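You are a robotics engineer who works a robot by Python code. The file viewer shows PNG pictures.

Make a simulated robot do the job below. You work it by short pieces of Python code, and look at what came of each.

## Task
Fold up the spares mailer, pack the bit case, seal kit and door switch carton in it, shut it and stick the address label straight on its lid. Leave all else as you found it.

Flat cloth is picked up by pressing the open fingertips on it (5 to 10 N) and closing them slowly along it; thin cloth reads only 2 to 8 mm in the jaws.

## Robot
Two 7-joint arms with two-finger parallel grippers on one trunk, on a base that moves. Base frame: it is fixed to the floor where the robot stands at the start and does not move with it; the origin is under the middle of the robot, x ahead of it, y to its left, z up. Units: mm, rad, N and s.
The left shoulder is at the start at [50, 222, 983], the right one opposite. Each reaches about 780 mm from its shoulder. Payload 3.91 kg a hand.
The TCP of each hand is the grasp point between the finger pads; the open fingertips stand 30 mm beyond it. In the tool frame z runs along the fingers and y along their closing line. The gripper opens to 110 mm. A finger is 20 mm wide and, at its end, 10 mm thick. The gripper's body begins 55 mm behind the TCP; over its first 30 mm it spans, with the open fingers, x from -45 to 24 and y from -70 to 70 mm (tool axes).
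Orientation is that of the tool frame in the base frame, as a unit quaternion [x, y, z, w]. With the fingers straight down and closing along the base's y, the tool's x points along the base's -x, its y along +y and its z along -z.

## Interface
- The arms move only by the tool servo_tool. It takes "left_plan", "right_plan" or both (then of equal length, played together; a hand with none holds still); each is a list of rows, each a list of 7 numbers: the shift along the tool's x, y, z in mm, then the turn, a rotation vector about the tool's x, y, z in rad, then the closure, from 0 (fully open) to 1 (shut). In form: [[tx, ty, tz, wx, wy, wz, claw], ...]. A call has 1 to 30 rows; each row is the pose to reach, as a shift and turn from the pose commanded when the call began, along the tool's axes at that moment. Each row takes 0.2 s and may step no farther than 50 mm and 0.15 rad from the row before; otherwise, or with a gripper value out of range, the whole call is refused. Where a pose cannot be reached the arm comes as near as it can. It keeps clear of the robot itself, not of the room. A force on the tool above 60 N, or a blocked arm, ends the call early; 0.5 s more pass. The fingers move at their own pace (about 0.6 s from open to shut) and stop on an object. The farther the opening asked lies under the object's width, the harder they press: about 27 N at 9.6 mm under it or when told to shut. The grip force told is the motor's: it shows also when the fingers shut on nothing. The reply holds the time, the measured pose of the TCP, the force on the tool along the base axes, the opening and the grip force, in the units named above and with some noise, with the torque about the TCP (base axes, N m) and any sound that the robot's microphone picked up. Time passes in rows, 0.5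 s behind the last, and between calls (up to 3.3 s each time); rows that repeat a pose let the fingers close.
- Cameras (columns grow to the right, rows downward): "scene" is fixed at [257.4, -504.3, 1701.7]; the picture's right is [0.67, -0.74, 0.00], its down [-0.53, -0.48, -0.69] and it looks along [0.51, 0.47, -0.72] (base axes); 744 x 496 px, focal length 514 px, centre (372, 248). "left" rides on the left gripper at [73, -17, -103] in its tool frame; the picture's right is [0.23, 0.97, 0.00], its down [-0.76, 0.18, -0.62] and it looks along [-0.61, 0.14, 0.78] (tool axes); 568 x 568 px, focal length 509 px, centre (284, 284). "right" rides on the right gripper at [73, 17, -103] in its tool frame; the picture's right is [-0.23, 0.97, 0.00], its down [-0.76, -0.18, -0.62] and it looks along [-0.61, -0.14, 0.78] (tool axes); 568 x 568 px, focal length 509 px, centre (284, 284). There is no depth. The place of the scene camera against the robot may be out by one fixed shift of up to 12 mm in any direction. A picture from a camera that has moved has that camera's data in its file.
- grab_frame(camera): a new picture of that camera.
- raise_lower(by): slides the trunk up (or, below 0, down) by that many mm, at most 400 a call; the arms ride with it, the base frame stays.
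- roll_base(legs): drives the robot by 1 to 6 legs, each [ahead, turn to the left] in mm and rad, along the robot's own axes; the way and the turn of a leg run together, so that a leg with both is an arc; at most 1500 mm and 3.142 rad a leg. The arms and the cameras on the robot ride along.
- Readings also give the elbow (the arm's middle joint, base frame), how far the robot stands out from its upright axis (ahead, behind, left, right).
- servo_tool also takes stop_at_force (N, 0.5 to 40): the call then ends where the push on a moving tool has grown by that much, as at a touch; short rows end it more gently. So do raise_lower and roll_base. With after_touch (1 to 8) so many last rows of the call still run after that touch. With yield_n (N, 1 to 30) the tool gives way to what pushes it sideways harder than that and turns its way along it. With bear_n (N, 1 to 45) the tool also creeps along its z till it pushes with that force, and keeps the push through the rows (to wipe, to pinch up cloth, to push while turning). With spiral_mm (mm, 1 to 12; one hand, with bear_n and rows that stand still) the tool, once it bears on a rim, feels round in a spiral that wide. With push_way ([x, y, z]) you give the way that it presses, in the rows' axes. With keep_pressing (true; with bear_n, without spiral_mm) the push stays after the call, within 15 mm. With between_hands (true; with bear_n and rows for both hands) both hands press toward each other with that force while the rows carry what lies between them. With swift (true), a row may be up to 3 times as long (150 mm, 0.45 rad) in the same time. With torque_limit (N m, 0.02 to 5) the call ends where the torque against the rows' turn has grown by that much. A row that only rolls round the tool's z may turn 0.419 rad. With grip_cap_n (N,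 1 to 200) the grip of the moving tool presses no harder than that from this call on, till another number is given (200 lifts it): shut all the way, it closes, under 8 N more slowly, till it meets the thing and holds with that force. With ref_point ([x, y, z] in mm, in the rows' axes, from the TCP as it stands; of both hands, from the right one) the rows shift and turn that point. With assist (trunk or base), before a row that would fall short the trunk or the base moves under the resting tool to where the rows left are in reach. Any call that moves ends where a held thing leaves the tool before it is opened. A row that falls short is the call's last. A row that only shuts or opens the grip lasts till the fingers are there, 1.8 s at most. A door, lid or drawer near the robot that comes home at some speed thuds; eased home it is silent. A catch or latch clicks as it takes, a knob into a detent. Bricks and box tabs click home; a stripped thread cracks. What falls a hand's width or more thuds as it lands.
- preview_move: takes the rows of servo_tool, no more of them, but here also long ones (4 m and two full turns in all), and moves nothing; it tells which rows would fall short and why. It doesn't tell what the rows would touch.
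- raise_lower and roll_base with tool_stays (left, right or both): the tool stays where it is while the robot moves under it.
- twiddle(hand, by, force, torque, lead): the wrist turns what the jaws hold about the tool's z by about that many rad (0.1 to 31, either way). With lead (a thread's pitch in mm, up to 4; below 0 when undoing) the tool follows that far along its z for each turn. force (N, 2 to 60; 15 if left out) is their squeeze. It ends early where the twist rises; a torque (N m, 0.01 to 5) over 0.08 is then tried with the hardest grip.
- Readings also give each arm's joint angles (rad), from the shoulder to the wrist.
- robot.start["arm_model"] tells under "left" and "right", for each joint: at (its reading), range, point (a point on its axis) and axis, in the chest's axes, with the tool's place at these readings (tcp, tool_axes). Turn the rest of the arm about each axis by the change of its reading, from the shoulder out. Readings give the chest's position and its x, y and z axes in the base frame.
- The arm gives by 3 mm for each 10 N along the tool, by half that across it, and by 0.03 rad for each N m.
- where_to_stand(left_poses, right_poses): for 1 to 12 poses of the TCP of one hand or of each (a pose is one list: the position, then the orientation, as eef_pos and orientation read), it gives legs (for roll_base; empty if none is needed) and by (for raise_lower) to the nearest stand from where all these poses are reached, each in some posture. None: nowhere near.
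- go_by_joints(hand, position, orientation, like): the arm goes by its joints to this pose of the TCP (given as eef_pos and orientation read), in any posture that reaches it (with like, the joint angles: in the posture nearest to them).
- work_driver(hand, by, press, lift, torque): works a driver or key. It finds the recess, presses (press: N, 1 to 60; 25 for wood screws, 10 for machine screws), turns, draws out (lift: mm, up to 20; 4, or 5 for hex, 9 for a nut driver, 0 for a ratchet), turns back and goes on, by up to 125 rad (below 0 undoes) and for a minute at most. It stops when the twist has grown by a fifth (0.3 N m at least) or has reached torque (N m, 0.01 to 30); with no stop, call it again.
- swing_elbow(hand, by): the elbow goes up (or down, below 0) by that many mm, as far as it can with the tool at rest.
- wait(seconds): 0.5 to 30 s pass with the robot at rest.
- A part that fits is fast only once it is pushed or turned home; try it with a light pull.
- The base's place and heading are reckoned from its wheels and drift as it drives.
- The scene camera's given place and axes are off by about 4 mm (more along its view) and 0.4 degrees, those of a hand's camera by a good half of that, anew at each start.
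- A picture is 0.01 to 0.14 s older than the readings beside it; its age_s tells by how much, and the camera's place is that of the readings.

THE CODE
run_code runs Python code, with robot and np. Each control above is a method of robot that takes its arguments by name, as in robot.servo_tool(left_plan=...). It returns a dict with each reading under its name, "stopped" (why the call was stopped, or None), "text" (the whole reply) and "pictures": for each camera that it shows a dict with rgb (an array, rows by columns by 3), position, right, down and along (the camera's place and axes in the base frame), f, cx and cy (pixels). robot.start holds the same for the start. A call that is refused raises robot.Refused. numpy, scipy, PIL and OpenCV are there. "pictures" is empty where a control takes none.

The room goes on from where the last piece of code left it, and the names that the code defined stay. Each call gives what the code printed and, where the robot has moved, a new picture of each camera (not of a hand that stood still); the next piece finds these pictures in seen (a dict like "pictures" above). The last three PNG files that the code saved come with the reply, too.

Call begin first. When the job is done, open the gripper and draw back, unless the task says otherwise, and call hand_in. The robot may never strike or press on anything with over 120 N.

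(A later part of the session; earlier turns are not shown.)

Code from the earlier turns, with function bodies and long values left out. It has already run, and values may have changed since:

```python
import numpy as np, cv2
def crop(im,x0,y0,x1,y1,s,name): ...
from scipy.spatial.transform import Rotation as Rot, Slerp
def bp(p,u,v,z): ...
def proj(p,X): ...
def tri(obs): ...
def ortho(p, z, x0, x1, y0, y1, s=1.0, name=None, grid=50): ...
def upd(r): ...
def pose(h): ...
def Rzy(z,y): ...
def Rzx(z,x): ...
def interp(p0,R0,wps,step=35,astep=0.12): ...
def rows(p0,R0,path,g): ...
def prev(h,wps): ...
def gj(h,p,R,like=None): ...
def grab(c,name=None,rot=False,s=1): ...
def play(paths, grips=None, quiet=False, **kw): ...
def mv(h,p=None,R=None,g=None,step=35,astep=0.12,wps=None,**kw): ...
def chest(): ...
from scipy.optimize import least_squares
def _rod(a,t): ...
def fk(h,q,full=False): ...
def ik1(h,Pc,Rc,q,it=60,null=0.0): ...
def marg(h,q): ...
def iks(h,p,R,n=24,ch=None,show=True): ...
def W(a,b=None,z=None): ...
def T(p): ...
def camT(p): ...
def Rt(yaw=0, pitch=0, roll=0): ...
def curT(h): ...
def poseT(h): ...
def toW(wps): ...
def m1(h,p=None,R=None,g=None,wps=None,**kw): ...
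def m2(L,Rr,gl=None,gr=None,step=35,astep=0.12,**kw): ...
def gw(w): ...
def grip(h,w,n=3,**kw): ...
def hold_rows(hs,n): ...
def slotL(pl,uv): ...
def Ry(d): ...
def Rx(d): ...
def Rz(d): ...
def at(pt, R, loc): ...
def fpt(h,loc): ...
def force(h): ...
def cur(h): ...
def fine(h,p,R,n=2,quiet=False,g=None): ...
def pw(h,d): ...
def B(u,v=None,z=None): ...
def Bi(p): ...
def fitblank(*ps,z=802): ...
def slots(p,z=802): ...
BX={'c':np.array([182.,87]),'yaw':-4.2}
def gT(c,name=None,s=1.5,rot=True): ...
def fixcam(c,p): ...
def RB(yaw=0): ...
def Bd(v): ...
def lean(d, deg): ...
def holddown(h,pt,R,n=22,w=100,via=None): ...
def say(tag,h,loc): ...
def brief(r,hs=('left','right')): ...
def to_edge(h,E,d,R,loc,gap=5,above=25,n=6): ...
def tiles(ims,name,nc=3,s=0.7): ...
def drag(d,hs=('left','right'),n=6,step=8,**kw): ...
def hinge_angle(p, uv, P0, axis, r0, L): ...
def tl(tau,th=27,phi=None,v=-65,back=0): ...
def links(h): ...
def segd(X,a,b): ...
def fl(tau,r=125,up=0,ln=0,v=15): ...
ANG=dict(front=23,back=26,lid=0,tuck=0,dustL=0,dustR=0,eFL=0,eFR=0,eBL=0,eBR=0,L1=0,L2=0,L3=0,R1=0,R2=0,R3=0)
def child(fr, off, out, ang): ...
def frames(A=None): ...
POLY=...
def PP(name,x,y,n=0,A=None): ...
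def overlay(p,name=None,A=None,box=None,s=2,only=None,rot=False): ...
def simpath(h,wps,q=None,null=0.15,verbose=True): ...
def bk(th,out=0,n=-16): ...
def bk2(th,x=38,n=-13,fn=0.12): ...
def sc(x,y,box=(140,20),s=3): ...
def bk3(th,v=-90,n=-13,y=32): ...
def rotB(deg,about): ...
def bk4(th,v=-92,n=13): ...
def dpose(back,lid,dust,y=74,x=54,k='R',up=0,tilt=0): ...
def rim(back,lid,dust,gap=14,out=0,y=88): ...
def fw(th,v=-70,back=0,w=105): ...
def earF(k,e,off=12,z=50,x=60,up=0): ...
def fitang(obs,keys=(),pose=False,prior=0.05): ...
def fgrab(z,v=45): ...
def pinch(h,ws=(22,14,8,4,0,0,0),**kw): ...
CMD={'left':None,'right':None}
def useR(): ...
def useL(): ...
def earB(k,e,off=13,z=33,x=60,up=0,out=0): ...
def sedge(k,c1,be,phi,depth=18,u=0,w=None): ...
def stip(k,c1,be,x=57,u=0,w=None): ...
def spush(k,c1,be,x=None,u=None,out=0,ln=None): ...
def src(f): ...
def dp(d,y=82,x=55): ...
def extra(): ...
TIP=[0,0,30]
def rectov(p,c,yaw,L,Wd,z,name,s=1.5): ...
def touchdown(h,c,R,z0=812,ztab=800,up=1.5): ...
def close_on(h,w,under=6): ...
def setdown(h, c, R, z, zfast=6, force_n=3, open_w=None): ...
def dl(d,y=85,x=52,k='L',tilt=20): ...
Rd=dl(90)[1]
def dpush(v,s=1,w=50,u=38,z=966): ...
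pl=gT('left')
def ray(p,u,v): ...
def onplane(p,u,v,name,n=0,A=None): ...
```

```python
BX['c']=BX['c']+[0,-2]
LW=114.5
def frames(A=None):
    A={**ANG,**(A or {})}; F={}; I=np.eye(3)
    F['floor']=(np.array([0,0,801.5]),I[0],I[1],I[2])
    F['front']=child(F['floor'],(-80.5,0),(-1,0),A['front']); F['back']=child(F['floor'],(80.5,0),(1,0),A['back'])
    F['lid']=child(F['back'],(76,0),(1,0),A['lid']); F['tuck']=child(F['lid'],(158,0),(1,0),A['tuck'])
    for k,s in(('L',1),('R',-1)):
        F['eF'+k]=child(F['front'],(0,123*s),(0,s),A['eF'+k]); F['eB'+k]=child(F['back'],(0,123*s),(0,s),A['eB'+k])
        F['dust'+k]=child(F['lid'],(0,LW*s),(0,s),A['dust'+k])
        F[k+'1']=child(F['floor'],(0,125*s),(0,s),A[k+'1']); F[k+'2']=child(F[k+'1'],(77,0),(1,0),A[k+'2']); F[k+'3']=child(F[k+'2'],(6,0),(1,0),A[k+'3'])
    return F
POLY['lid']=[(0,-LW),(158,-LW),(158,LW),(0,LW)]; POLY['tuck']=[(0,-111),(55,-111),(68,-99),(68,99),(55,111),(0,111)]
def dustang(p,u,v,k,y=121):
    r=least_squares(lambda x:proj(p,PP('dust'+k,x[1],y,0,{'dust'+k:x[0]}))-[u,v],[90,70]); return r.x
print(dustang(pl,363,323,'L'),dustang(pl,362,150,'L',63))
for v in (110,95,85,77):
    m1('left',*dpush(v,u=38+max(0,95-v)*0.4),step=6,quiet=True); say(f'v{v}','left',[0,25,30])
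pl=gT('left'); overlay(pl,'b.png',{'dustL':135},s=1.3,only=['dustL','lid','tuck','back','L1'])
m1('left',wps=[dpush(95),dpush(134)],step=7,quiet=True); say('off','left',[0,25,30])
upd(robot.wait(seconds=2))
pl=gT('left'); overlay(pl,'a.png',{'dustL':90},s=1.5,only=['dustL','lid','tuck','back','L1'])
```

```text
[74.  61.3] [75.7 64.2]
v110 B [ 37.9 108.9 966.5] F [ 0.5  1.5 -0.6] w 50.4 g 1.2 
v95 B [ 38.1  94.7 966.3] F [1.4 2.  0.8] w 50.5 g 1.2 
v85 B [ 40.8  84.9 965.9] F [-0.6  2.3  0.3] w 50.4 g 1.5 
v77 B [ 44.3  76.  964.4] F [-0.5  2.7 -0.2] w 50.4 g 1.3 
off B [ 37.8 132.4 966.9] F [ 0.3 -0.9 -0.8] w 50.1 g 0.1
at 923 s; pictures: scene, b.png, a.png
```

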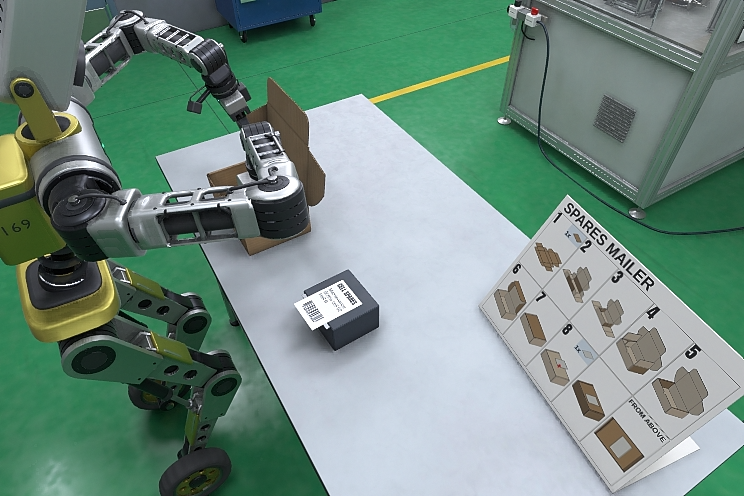

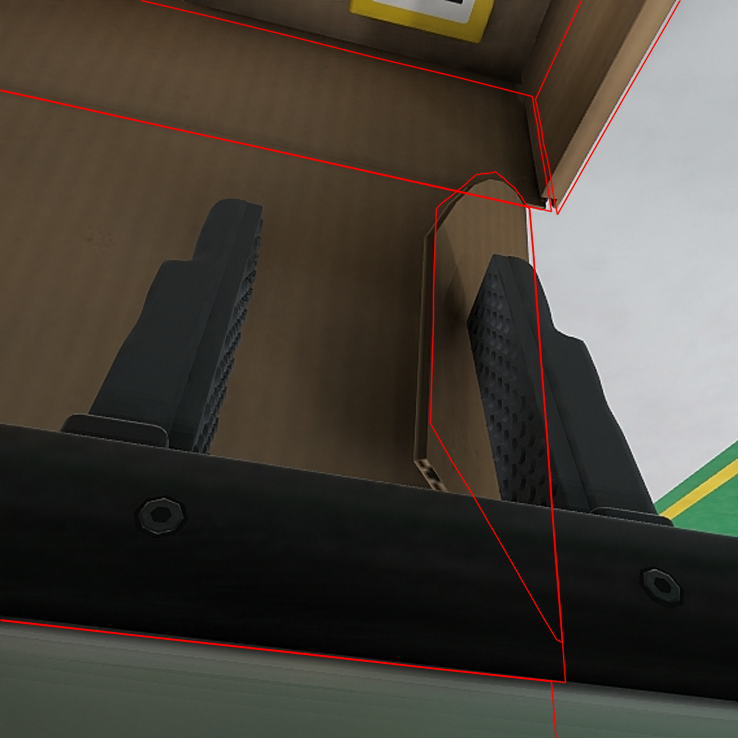

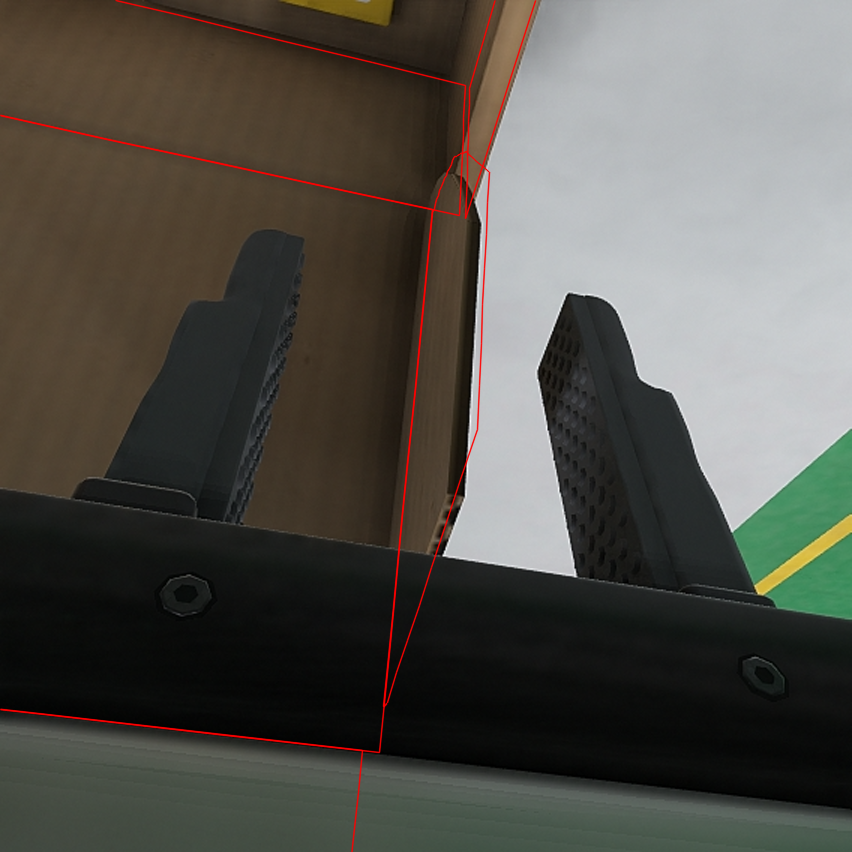

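```python
print(dustang(pl,305,330,'L'))
ANG['dustL']=92; ANG['lid']=-8
def Rside(s,inc=6,roll=0,sw=0):
    # tool comes from side s (+1 left), points inward, inclined down by inc; roll 0: camera up; roll>0: camera turns toward the robot
    z=Bd([np.sin(np.radians(sw)),-s*np.cos(np.radians(sw)),0])*np.cos(np.radians(inc))+np.array([0,0,-np.sin(np.radians(inc))])
    R=Rzx(z,[0,0,1]); return R*Rot.from_rotvec([0,0,-s*np.radians(roll)*(1)])
for s in (1,-1): print(Rside(s,6,90).apply([1,0,0]))
p,R=curT('left'); LOW=[-10,0,30]
w=[(p+R.apply([0,0,-30])+[-45,0,10],R),at(B(-20,190,1000),Rzx(Bd([0.2,-0.5,-0.8]),Bd([-1,0,0])),TIP),at(B(-10,190,950),Rside(1,25,45),TIP),at(B(-8,150,905),Rside(1,6),LOW)]
for i in range(1,5): simpath('left',w[:i])
simpath('left',w+[at(B(-8,121,881),Rside(1,6),LOW)]); prev('left',toW(w+[at(B(-8,121,881),Rside(1,6),LOW)]))
```

```text
[86.6 47.1]
[1. 0. 0.]
[1. 0. 0.]
sim left err 0.0 margin 0.31 [1.91, 0.8, -1.6, 2.2, 1.65, -1.56, 1.4] elbowB [-134.6  389.4 1202.3]
sim left err 0.0 margin 0.26 [1.7, 1.44, -1.5, 2.19, 1.96, -1.18, 0.77] elbowB [-288.5  482.1 1138. ]
sim left err 0.0 margin 0.25 [1.09, 1.39, -1.31, 1.79, 2.62, -1.14, 2.34] elbowB [-278.6  478.7 1100.2]
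sim left err 0.1 margin 0.17 [0.26, 1.02, -0.47, 1.66, 2.52, -1.25, 1.5] elbowB [-285.2  438.4  976.6]
sim left err 0.1 margin 0.17 [0.23, 0.9, -0.45, 1.66, 2.4, -1.23, 1.53] elbowB [-283.7  417.6  947.5]
every row is in reach
at 923 s; pictures: scene
```

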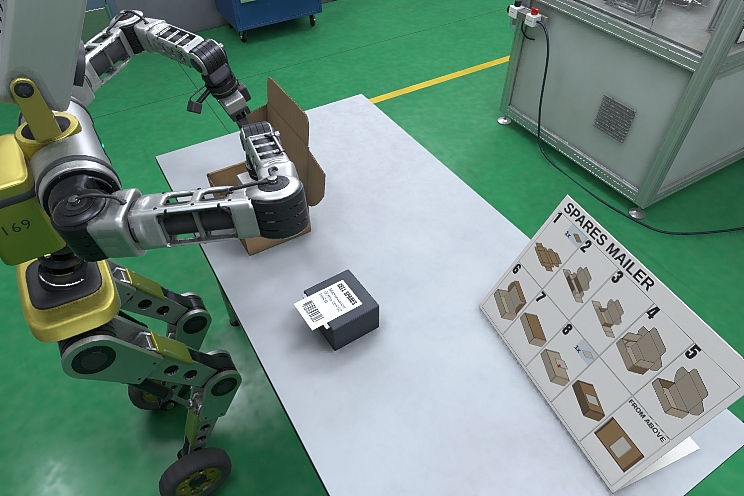

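```python
def Rside(s,inc=6,roll=0,sw=0):
    z=Bd([np.sin(np.radians(sw)),-s*np.cos(np.radians(sw)),0])*np.cos(np.radians(inc))+np.array([0,0,-np.sin(np.radians(inc))])
    return Rzx(z,[0,0,1])*Rot.from_rotvec([0,0,s*np.radians(roll)])
ps=gT('scene'); overlay(ps,'c.png',box=(220,60,350,230),s=6,only=['lid','tuck','dustR','dustL'])
def f(x): 
    A={'dustL':x[0],'lid':x[1]}
    return np.r_[proj(pl,PP('dustL',x[2],63,0,A))-[317,149],proj(pl,PP('dustL',x[2],121,0,A))-[305,330],0.3*(x[2]-69)]
r=least_squares(f,[90,-8,69]); print(r.x,r.fun)
w=[(p+R.apply([0,0,-30])+[-45,0,10],R),at(B(-10,180,990),Rside(1,55,75),TIP),at(B(-10,185,940),Rside(1,25,35),TIP),at(B(-8,150,905),Rside(1,6),LOW)]
for i in range(1,5): simpath('left',w[:i])
prev('left',toW(w+[at(B(-8,121,881),Rside(1,6),LOW)]))
```

```text
[89.7 -9.6 66.6] [ 1.2  0.  -0.9 -0.1 -0.7]
sim left err 0.0 margin 0.31 [1.91, 0.8, -1.6, 2.2, 1.65, -1.56, 1.4] elbowB [-134.6  389.4 1202.3]
sim left err 0.0 margin 0.31 [1.65, 1.29, -1.53, 1.98, 2.12, -1.29, 0.9] elbowB [-245.2  470.5 1138.7]
sim left err 0.0 margin 0.24 [1.13, 1.38, -1.39, 1.79, 2.63, -1.11, 0.91] elbowB [-274.7  477.8 1100.5]
sim left err 0.1 margin 0.15 [0.38, 1.11, -0.68, 1.66, 2.65, -1.2, 1.4] elbowB [-277.   450.5 1002.5]
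every row is in reach
at 923 s; pictures: scene, c.png
```

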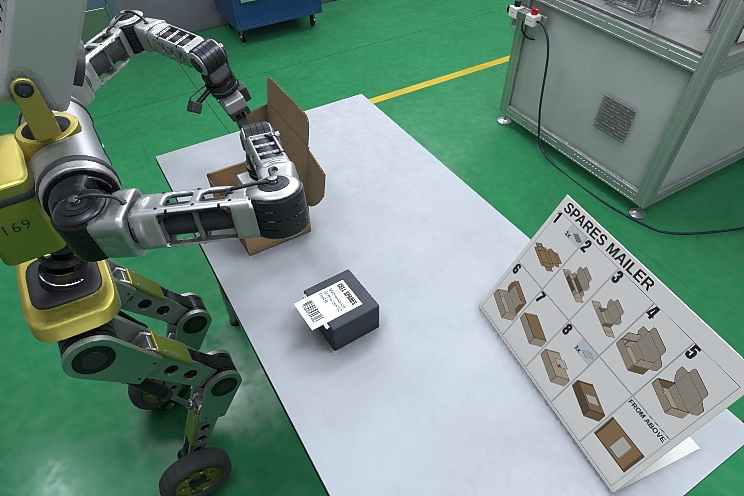

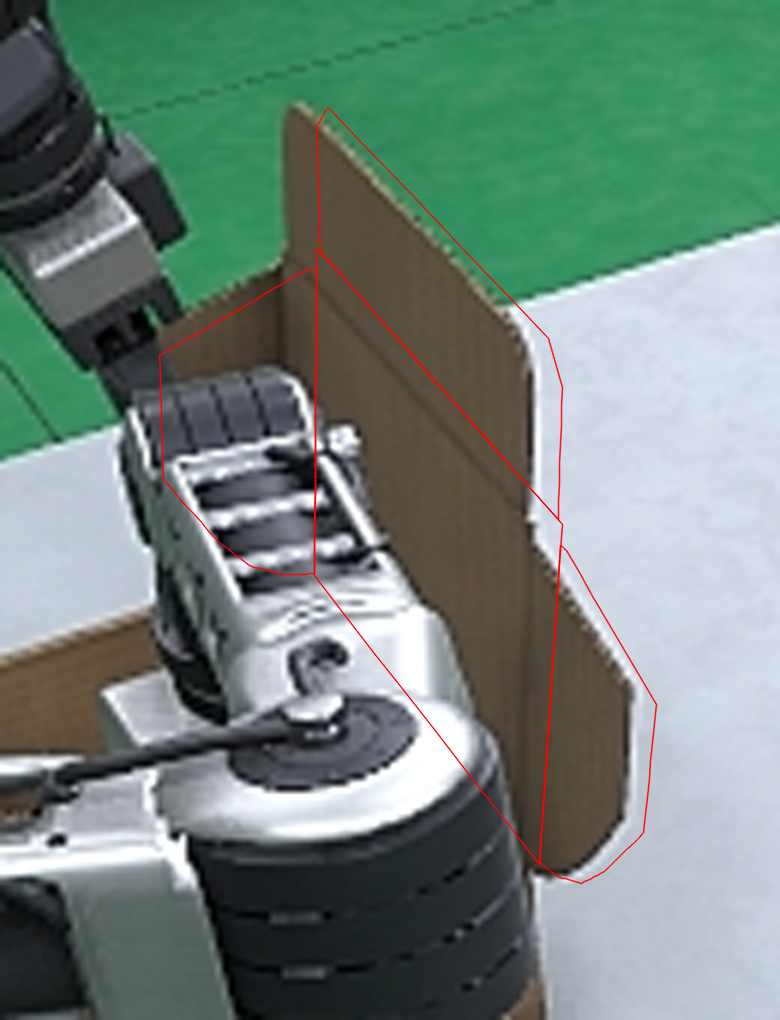

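```python
ANG['lid']=-7
m1('left',wps=[dpush(95),dpush(80,u=44),dpush(73,u=47)],step=7,quiet=True); say('push','left',[0,25,30])
m1('left',wps=[dpush(95),dpush(134)],step=7,quiet=True)
pl=gT('left'); overlay(pl,'a.png',{'dustL':93},s=1.3,only=['dustL','lid','tuck','back','L1'])
m1('left',wps=w,g=gw(100),step=22)
pl=gT('left'); overlay(pl,'b.png',{'dustL':93},s=1.5,only=['dustL','lid','tuck','back','L1','L3','front'])
```

```text
push B [ 44.1  72.8 965.6] F [-0.7  1.5 -0.3] w 50.4 g 0.6 
left p [162.3 263.7 918. ] tipB [ -8.2 148.5 914.8] z [0.0, -0.99, -0.11] y [-1.0, -0.0, -0.01] F [-0.1  0.1 -0.1] w 100.3 g 0.1 q [0.7, 1.2, -1.2, 1.7, 2.9, -1.1, 1.2]
['stops so far: 1, the hardest at 78 N']
at 933 s; pictures: scene, left, a.png, b.png
```

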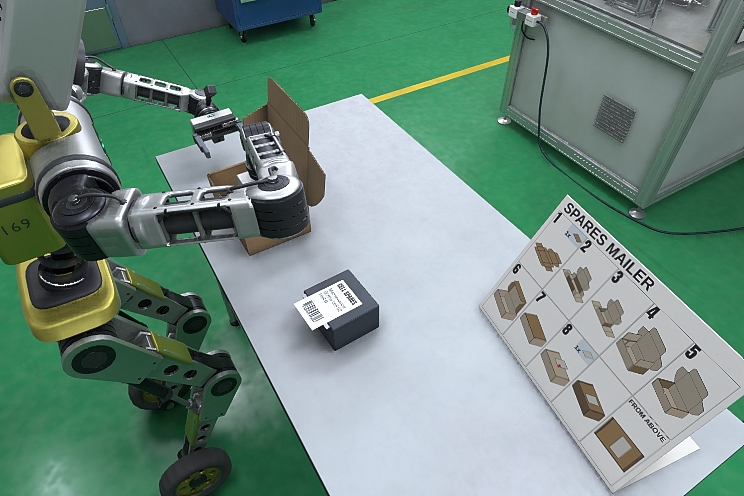

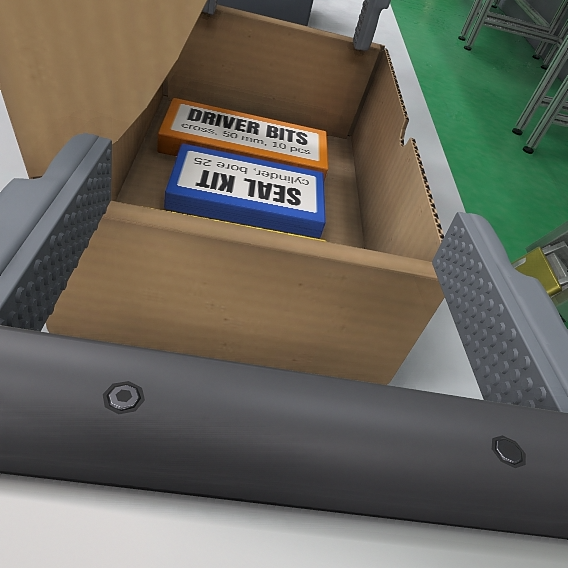

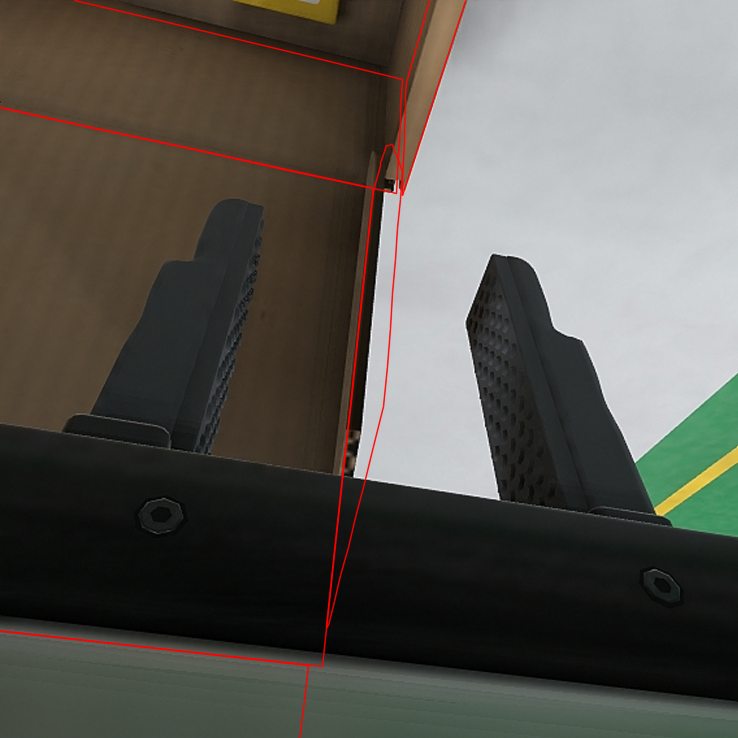

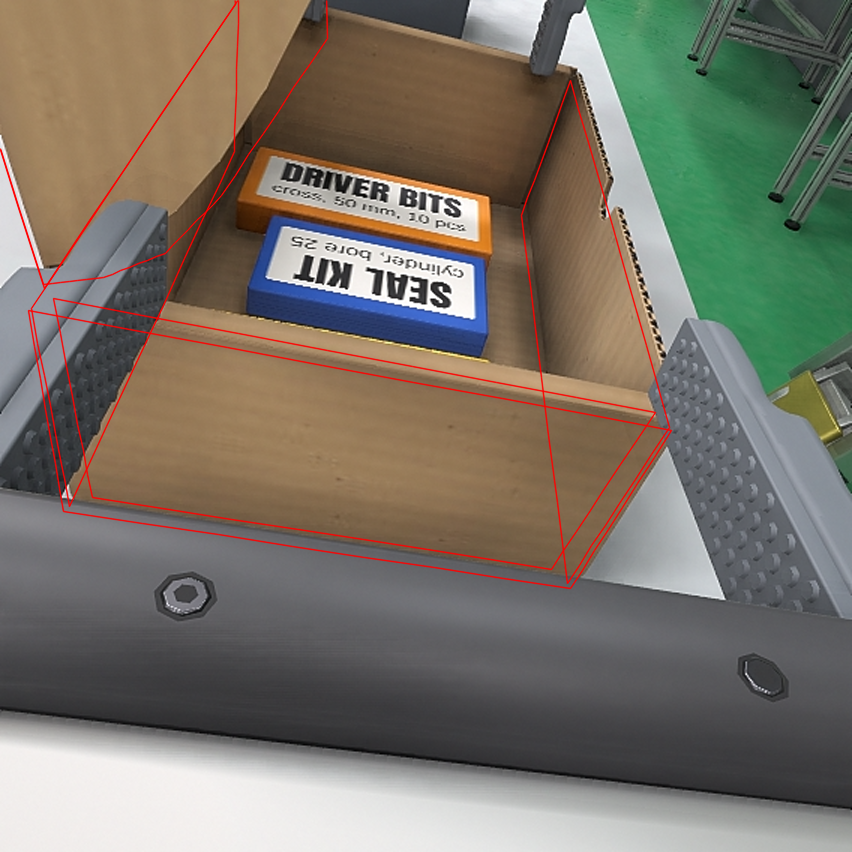

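```python
ANG['dustL']=96
fine('left',*at(B(-8,121,891),Rside(1,6),LOW))
pl=gT('left'); overlay(pl,'b.png',s=1.5,only=['L1','L3','front','R3'])
print(pl['position'],Bi(pl['position']))
crop(pl['rgb'],60,100,520,330,2.5,'a.png')
```

```text
left p [162.2 234.3 903.1] tipB [ -8.5 119.2 899.8] z [-0.0, -0.99, -0.11] y [-1.0, 0.0, 0.0] F [ 0.3 -0.  -0.4] w 100.3 g 0.1 q [0.6, 1.1, -1.0, 1.7, 2.8, -1.1, 1.3]
['stops so far: 1, the hardest at 78 N']
[180.3 328.9 989.4] [ 10.  243.6 989.4]
at 935 s; pictures: scene, left, b.png, a.png
```

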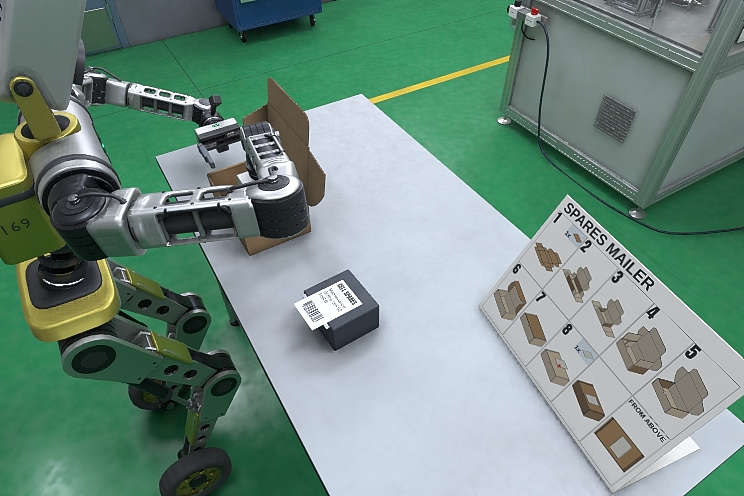

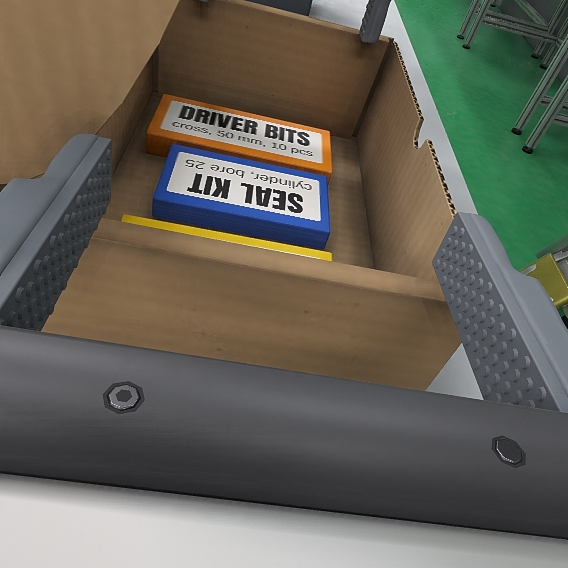

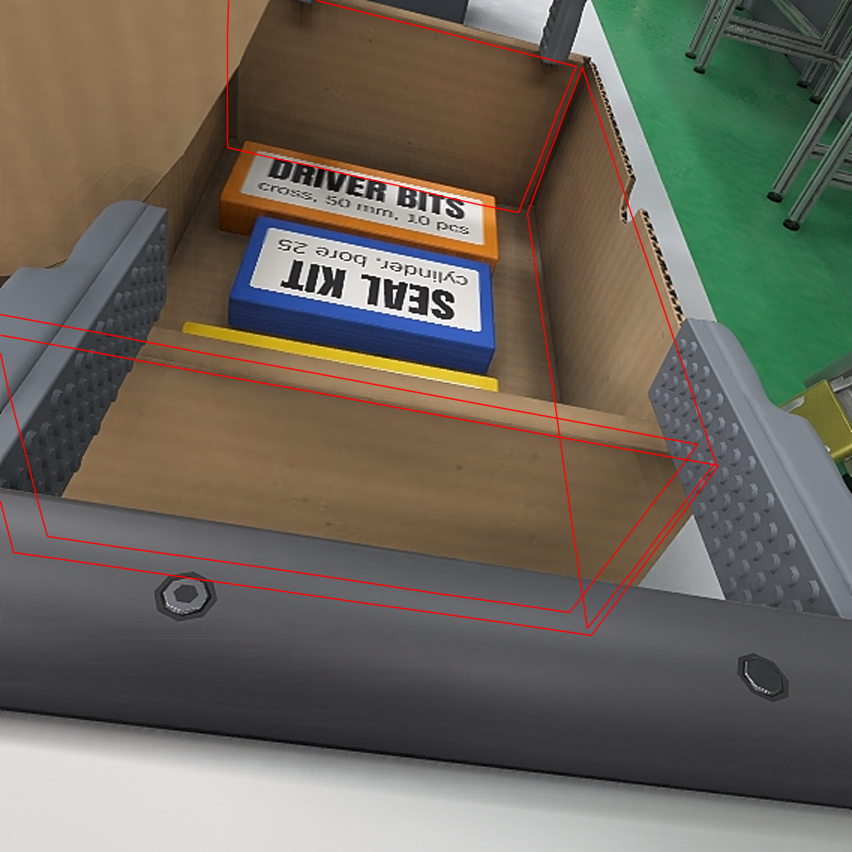

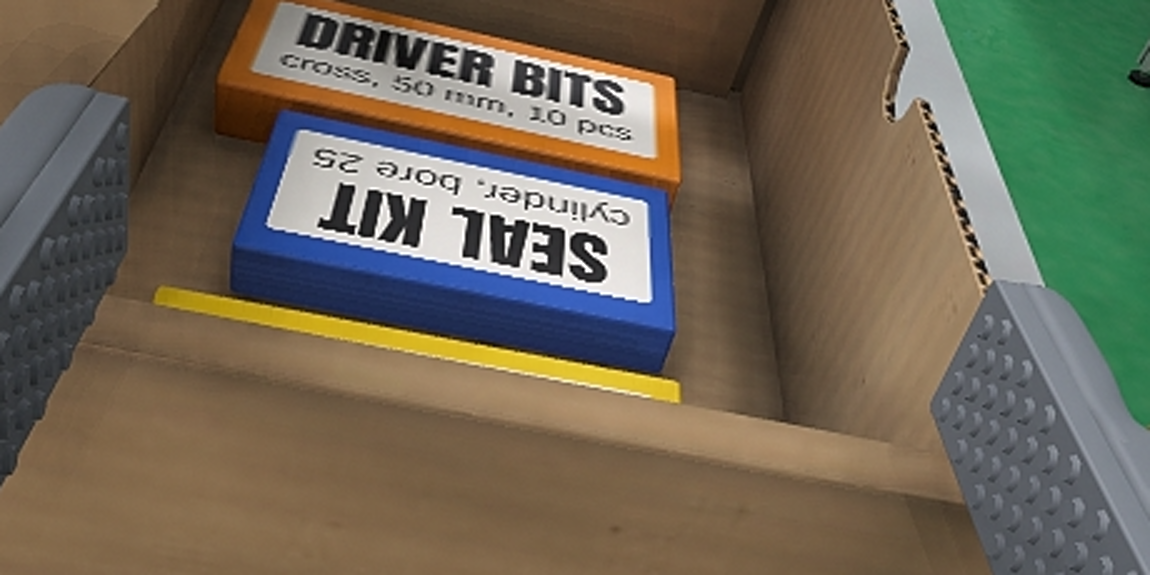

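```python
print('strip',Bi(bp(pl,250,244,880)),Bi(bp(pl,250,264,880)))
fine('left',*at(B(-8,119.5,885),Rside(1,6),LOW),quiet=True)
play(hold_rows(('left',),8),bear_n=18,keep_pressing=True,push_way=pw('left',[0,0,-1])); say('hold','left',LOW)
pl=gT('left'); crop(pl['rgb'],60,100,520,330,2.5,'a.png')
pr=gT('right'); crop(pr['rgb'],0,200,568,420,2,'b.png')
```

```text
strip [ -1.3 114.9 880. ] [ -1.9 124.5 880. ]
left p [162.2 233.6 892.2] tipB [ -8.6 118.4 889.8] z [-0.0, -1.0, -0.08] y [-1.0, 0.0, -0.0] F [-0.3  1.4 18.2] w 100.3 g 0.0 q [0.5, 1.1, -1.0, 1.6, 2.7, -1.1, 1.3]
['stops so far: 1, the hardest at 78 N']
hold B [ -8.6 119.2 879.9] F [-0.3  1.4 18.2] w 100.3 g 0.0
at 938 s; pictures: scene, left, a.png, b.png
```

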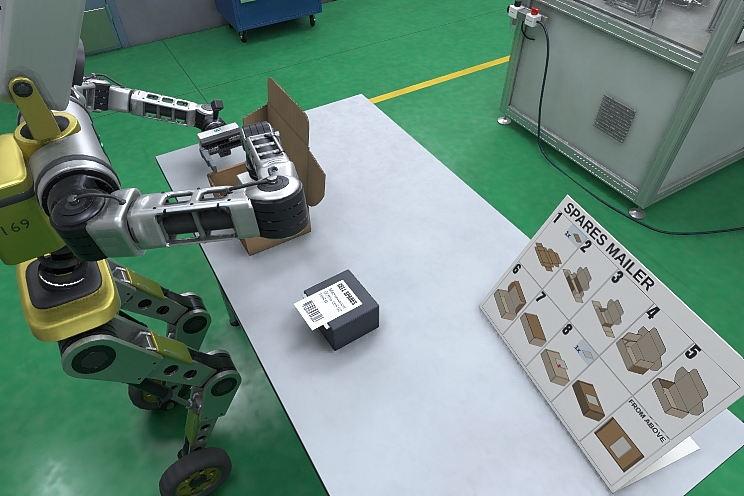

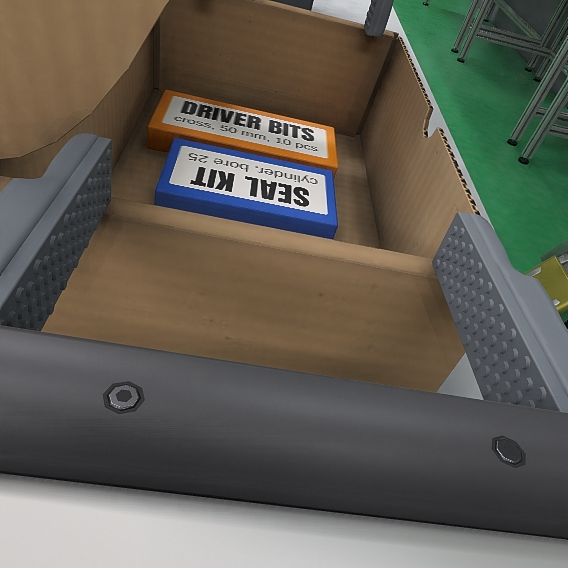

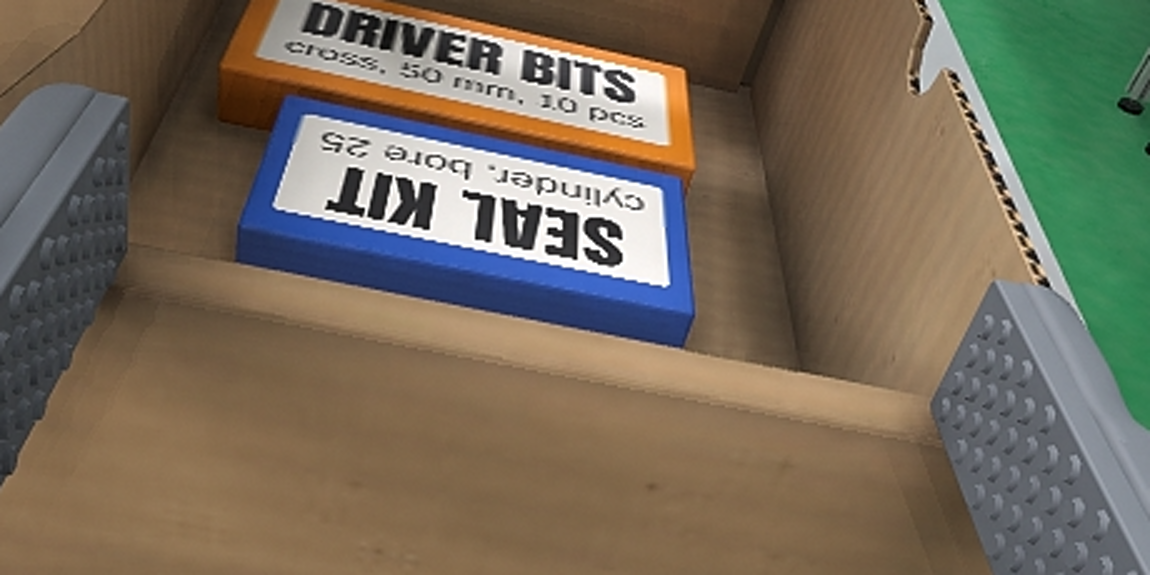

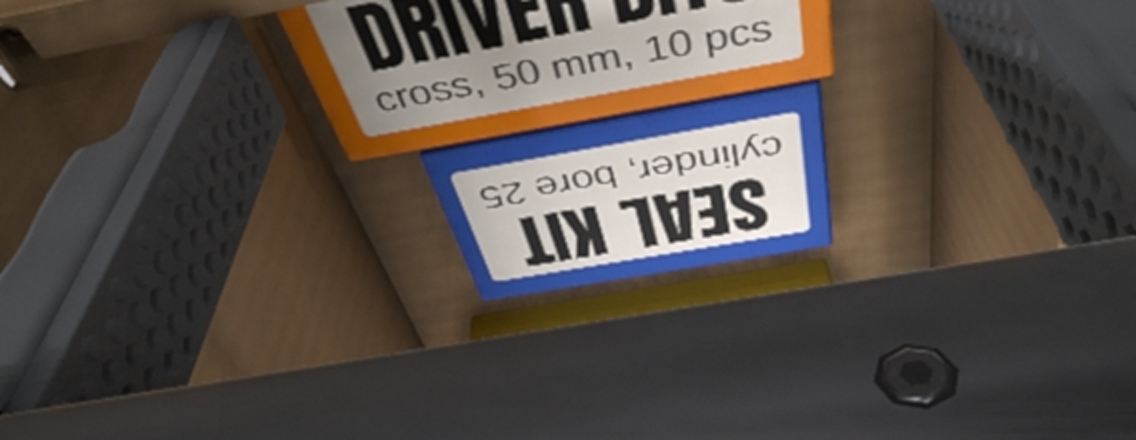

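```python
CMD['left']=None
m1('left',*at(B(-8,120,886),Rside(1,6),LOW),step=4,quiet=True)
fine('left',*at(B(-8,122.5,885),Rside(1,6),LOW),quiet=True)
play(hold_rows(('left',),8),bear_n=18,keep_pressing=True,push_way=pw('left',[0,0,-1]),quiet=True); say('hold','left',LOW)
pl=gT('left'); crop(pl['rgb'],60,100,520,330,2.5,'b.png')
useR(); CMD['right']=None
def dl(d,y=85,x=52,k='R',tilt=20): return dpose(ANG['back'],ANG['lid'],d,y=y,x=x,k=k,tilt=tilt)
p,R=curT('right')
w=[(p+[0,0,12],R),(p+[-10,-50,80],R),at(B(10,-200,1050),RB(90),TIP),dl(-3,y=170,x=85)]
simpath('right',w+[dl(-3),dl(45),dl(90)])
m1('right',wps=w,g=gw(50),step=22)
pr=gT('right'); overlay(pr,'a.png',s=1.5,only=['dustR','lid','tuck','back','R1'])
```

```text
hold B [ -7.6 121.2 880.1] F [-0.2  1.  17.3] w 100.2 g 0.1 
sim right err 0.0 margin 0.37 [1.92, 0.55, -1.79, 1.93, 1.63, -1.39, 1.36] elbowB [ -89.8 -388.  1217.3]
right p [ 285. -132. 1071.] tipB [ 110.8 -201.3 1043.2] z [-0.15, 0.34, -0.93] y [-0.99, -0.05, 0.14] F [-0.5  0.   0. ] w 50.2 g 0.1 q [1.8, 0.7, -1.6, 1.3, 2.1, -1.7, -0.9]
['stops so far: 1, the hardest at 78 N']
at 947 s; pictures: scene, right, b.png, a.png
```

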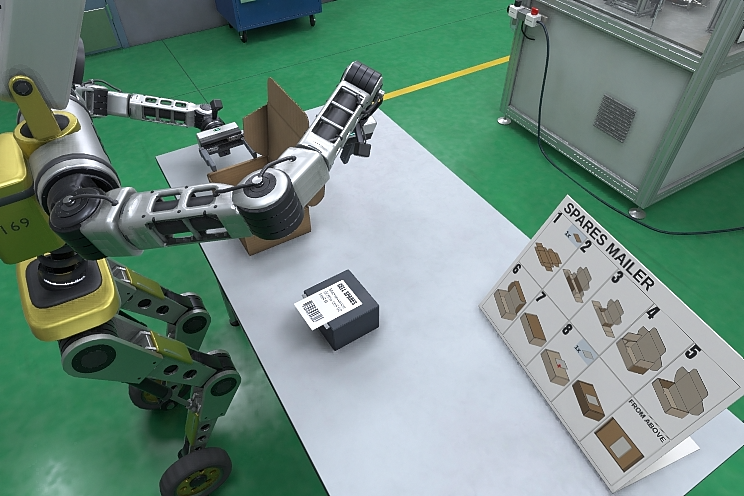

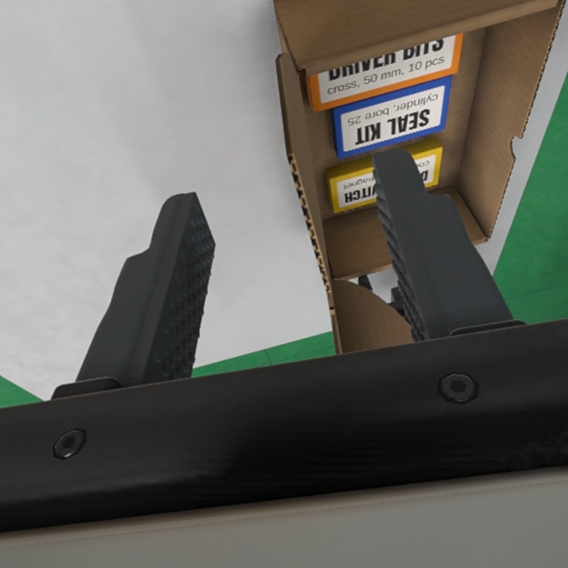

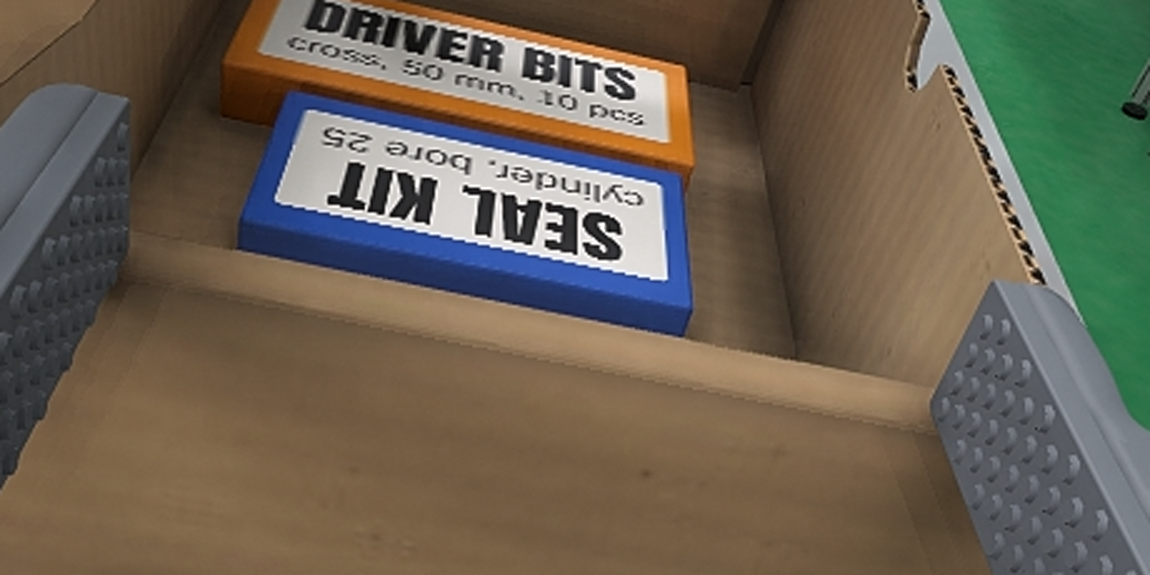

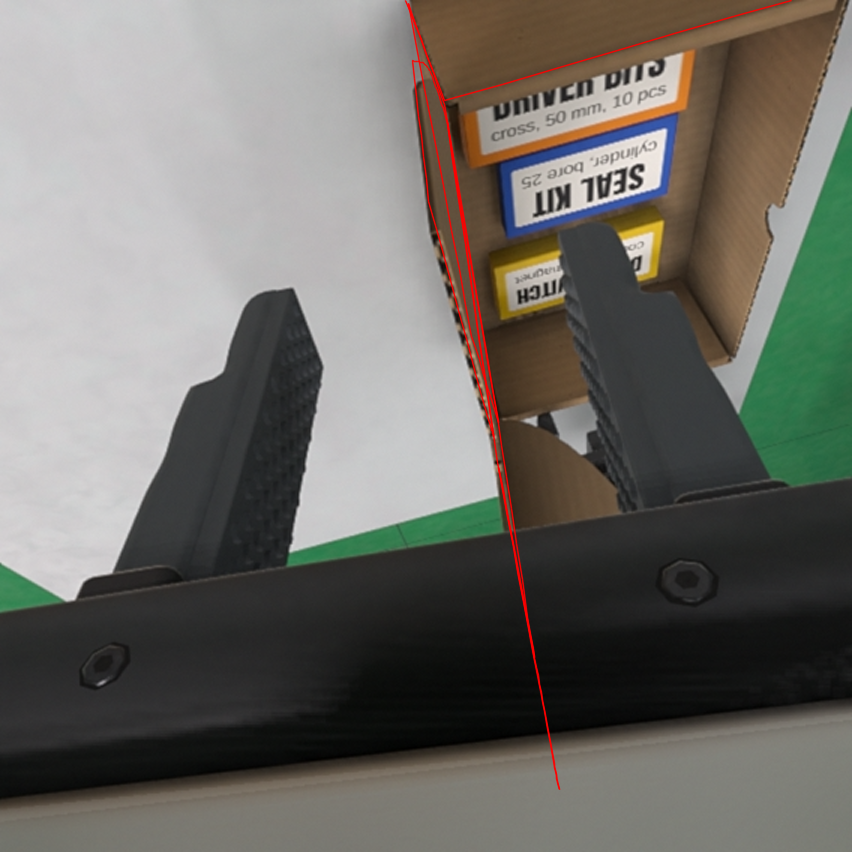

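```python
POLY['dustR']=[(0,1),(14,4),(29,12),(44,28),(66,63),(66,121),(4,149),(0,149)]; POLY['dustL']=POLY['dustR']
m1('right',wps=[dl(-4,y=140,x=62),dl(-4)],step=12,quiet=True)
pinch('right',ws=(30,20,12,9,8,8),quiet=True); say('p','right',TIP)
for d in (30,60,90):
    m1('right',wps=[dl(d-15),dl(d)],step=10,astep=0.12,quiet=True); say(f'd{d}','right',TIP)
Rd=dl(90)[1]; print(Rd.apply([0,1,0]))
def dpush(v,s=-1,w=50,u=40,z=966): return at(B(u,s*v,z),Rd,[0,s*w/2,30])
m1('right',*dpush(117),g=gw(50),step=7,quiet=True)
for v,u in ((103,40),(90,42),(82,45),(77,47)):
    m1('right',*dpush(v,u=u),step=6,quiet=True); say(f'v{v}','right',[0,-25,30])
m1('right',wps=[dpush(95),dpush(134)],step=7,quiet=True)
upd(robot.wait(seconds=2)); print(force('left'))
pr=gT('right'); overlay(pr,'a.png',{'dustR':92},s=1.5,only=['dustR','lid','tuck','back','R1'])
```

```text
p B [  96.8 -165.9  959. ] F [-0.4 -0.5  0.3] w 8.5 g 0.0 
d30 B [  68.2 -159.7  963.2] F [ 0.3 -0.5  0.6] w 8.5 g 0.5 
d60 B [  49.4 -140.9  965.2] F [-0.4 -0.2 -0.2] w 8.6 g 0.4 
d90 B [  41.7 -114.3  965.7] F [-1.  -1.  -0.7] w 8.6 g 0.0 
[-0.  1.  0.]
v103 B [  41.  -103.4  963.7] F [ 1.  -2.   0.1] w 50.1 g 1.2 
v90 B [ 43.2 -91.1 964.5] F [-0.4 -2.9  0.4] w 50.1 g 0.8 
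v82 B [ 45.6 -83.  962. ] F [-0.8 -1.7 -0.2] w 50.2 g 0.7 
v77 B [ 46.8 -77.7 964.6] F [-0.2 -1.5  0.4] w 50.2 g 1.2 
[ 0.9 -0.  17.1]
at 964 s; pictures: scene, right, a.png
```

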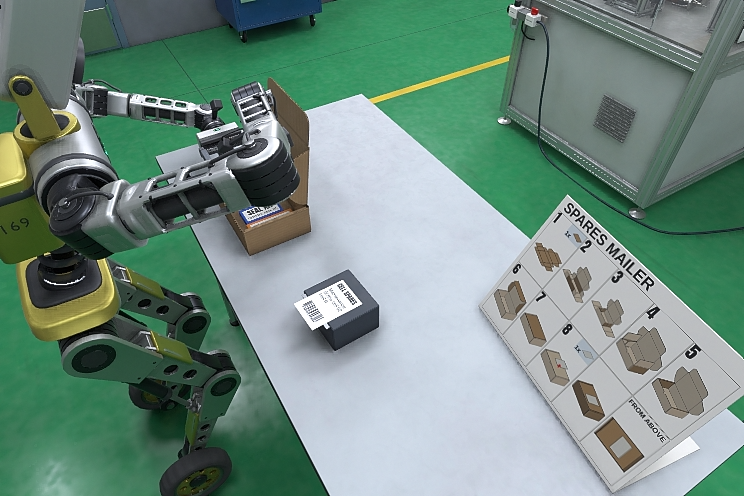

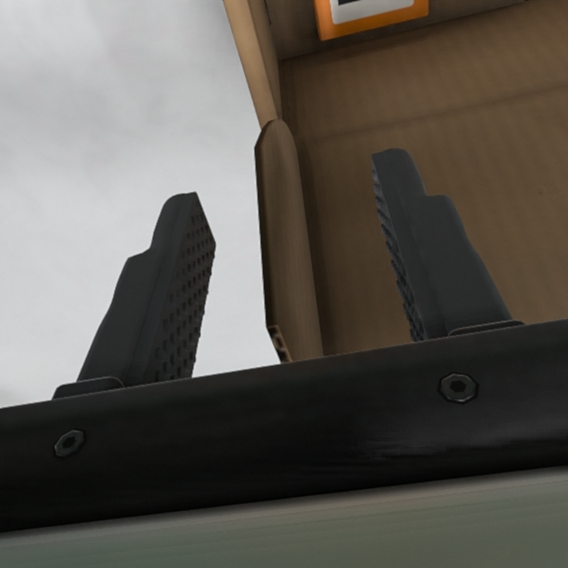

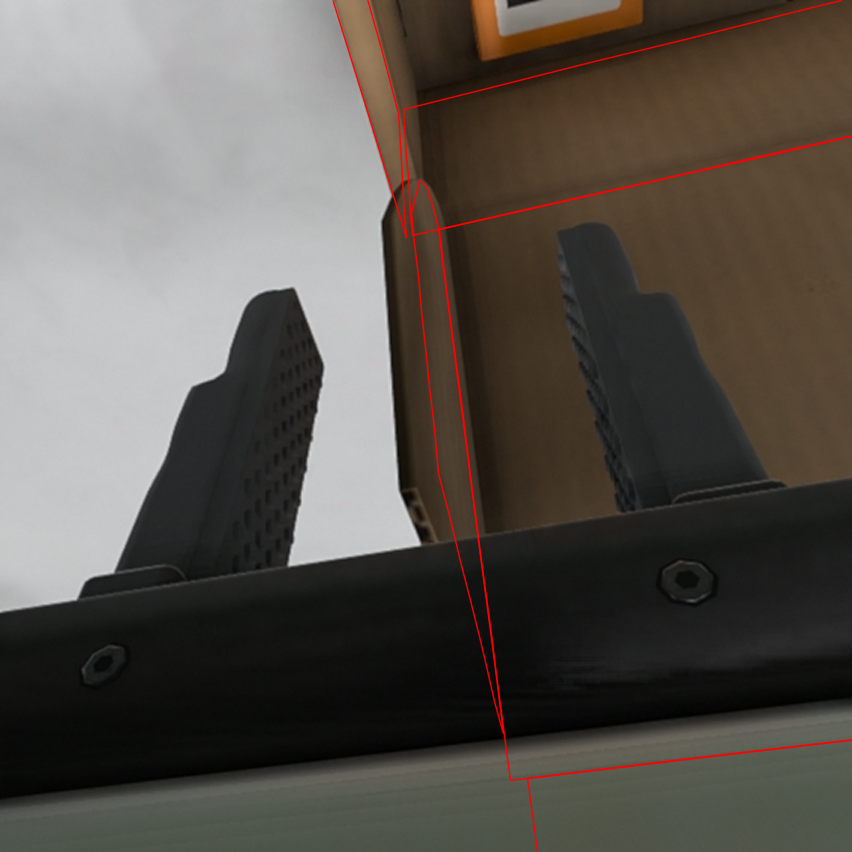

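```python
def fitdust(p,k,uv63,uv121):
    def f(x): 
        A={'dust'+k:x[0],'lid':x[1]}
        return np.r_[proj(p,PP('dust'+k,66,63,0,A))-uv63,proj(p,PP('dust'+k,66,121,0,A))-uv121]
    r=least_squares(f,[90,-8]); print(r.x,r.fun)
fitdust(pr,'R',[258,147],[272,326])
m1('right',wps=[dpush(95),dpush(80,u=46),dpush(72,u=50)],step=7,quiet=True); say('push','right',[0,-25,30])
m1('right',wps=[dpush(95),dpush(134)],step=7,quiet=True)
upd(robot.wait(seconds=2)); print(force('left'))
pr=gT('right'); overlay(pr,'a.png',{'dustR':92},s=1.5,only=['dustR','lid','tuck','back','R1'])
```

```text
[87.5 -7.7] [-0.2  2.5  0.3 -1.7]
push B [ 50.1 -72.8 963.7] F [-1.5 -1.4  0.6] w 50.1 g 1.6 
[ 0.7 -0.2 16.5]
at 971 s; pictures: scene, a.png
```

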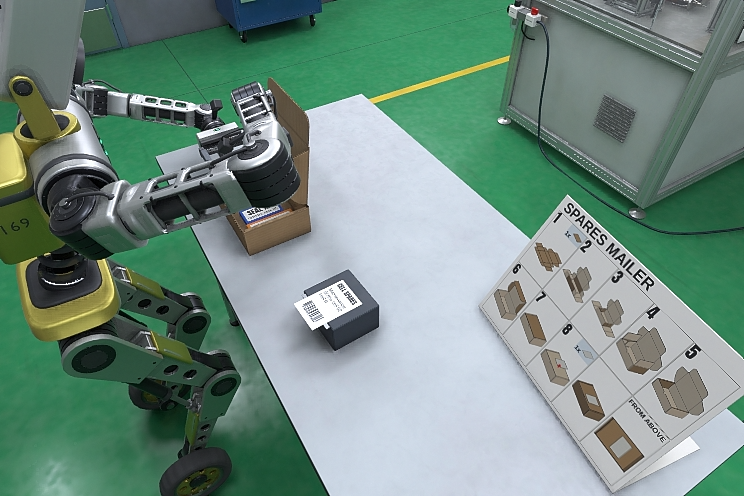

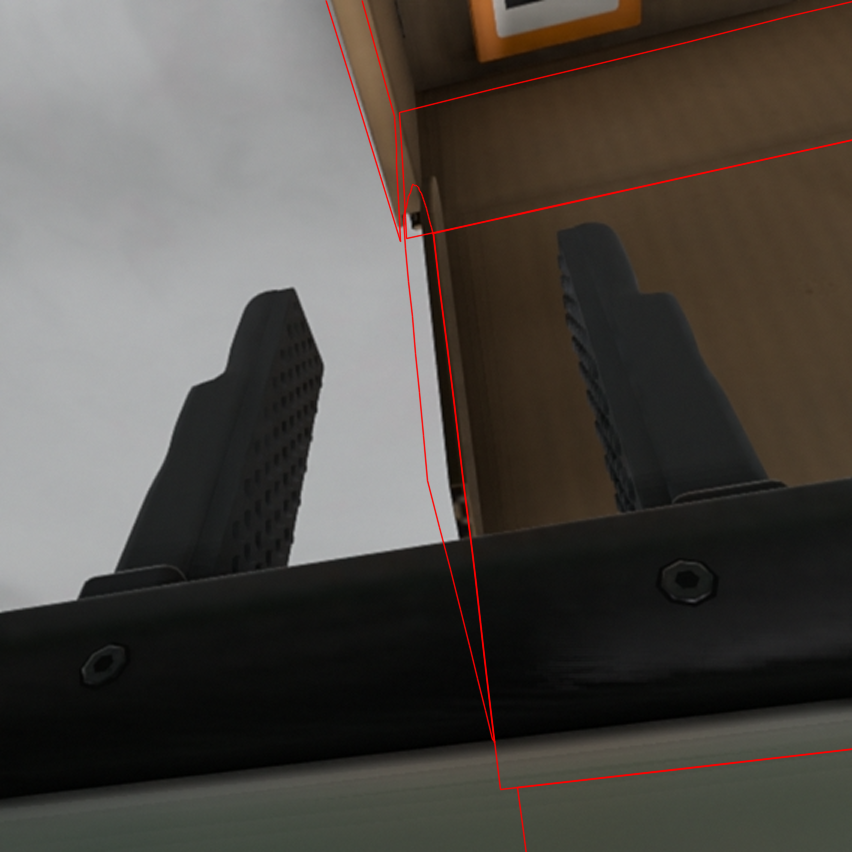

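```python
ANG.update({'dustR':95,'lid':-7.7,'tuck':2})
def tpose(lid,th,s=50,v=-88,tilt=0):
    o,ex,ey,n=frames({'lid':lid,'tuck':th})['tuck']; t=np.radians(tilt)
    R=Rzx(Bd(np.array([0,1,0])*np.cos(t)-ex*np.sin(t)),Bd(ex))
    return at(B(o+ex*s+np.array([0,v,0])),R,TIP)
p,R=curT('right')
w=[(p+R.apply([0,0,-30])+[-45,0,15],R),at(B(0,-190,1030),Rside(-1,55,75),TIP),at(B(60,-190,1070),Rside(-1,25,35),TIP),tpose(-7.7,2,v=-150)]
roll=[tpose(-7.7,2),tpose(-5,30),tpose(0,60),tpose(5,100),tpose(30,100),tpose(55,100)]
for i in range(1,5): simpath('right',w[:i])
for i in range(1,7): simpath('right',w+roll[:i])
prev('right',toW(w+roll))
```

```text
sim right err 0.0 margin 0.43 [2.05, 0.57, -1.74, 2.09, 1.75, -1.44, 1.49] elbowB [-105.4 -392.4 1249.6]
sim right err 0.0 margin 0.42 [1.79, 1.16, -1.56, 1.98, 2.15, -1.27, 1.07] elbowB [-205.  -513.8 1162.6]
sim right err 0.0 margin 0.34 [1.38, 1.14, -1.23, 1.66, 2.52, -1.2, 1.36] elbowB [-197.2 -510.5 1113. ]
sim right err 0.0 margin 0.32 [0.87, 0.75, -0.59, 1.42, 2.45, -1.26, 2.03] elbowB [-155.3 -442.9 1001.1]
sim right err 0.0 margin 0.32 [0.85, 0.61, -0.56, 1.49, 2.28, -1.17, 2.13] elbowB [-138.8 -408.7  981. ]
sim right err 0.0 margin 0.32 [0.7, 0.58, -0.4, 1.66, 2.16, -1.19, 1.7] elbowB [-161.5 -405.6  952.2]
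sim right err 0.0 margin 0.32 [0.53, 0.57, -0.28, 1.81, 2.09, -1.2, 1.13] elbowB [-193.5 -403.   923.6]
sim right err 0.0 margin 0.32 [0.38, 0.52, -0.22, 1.86, 2.04, -1.24, 0.29] elbowB [-224.  -393.8  899.4]
sim right err 0.0 margin 0.32 [0.13, 0.55, -0.16, 2.02, 2.03, -1.21, -0.23] elbowB [-286.8 -402.6  882.9]
sim right err 0.0 margin 0.32 [-0.07, 0.54, -0.15, 2.01, 2.01, -1.22, -0.87] elbowB [-337.3 -398.6  875. ]
every row is in reach
at 971 s; pictures: scene
```

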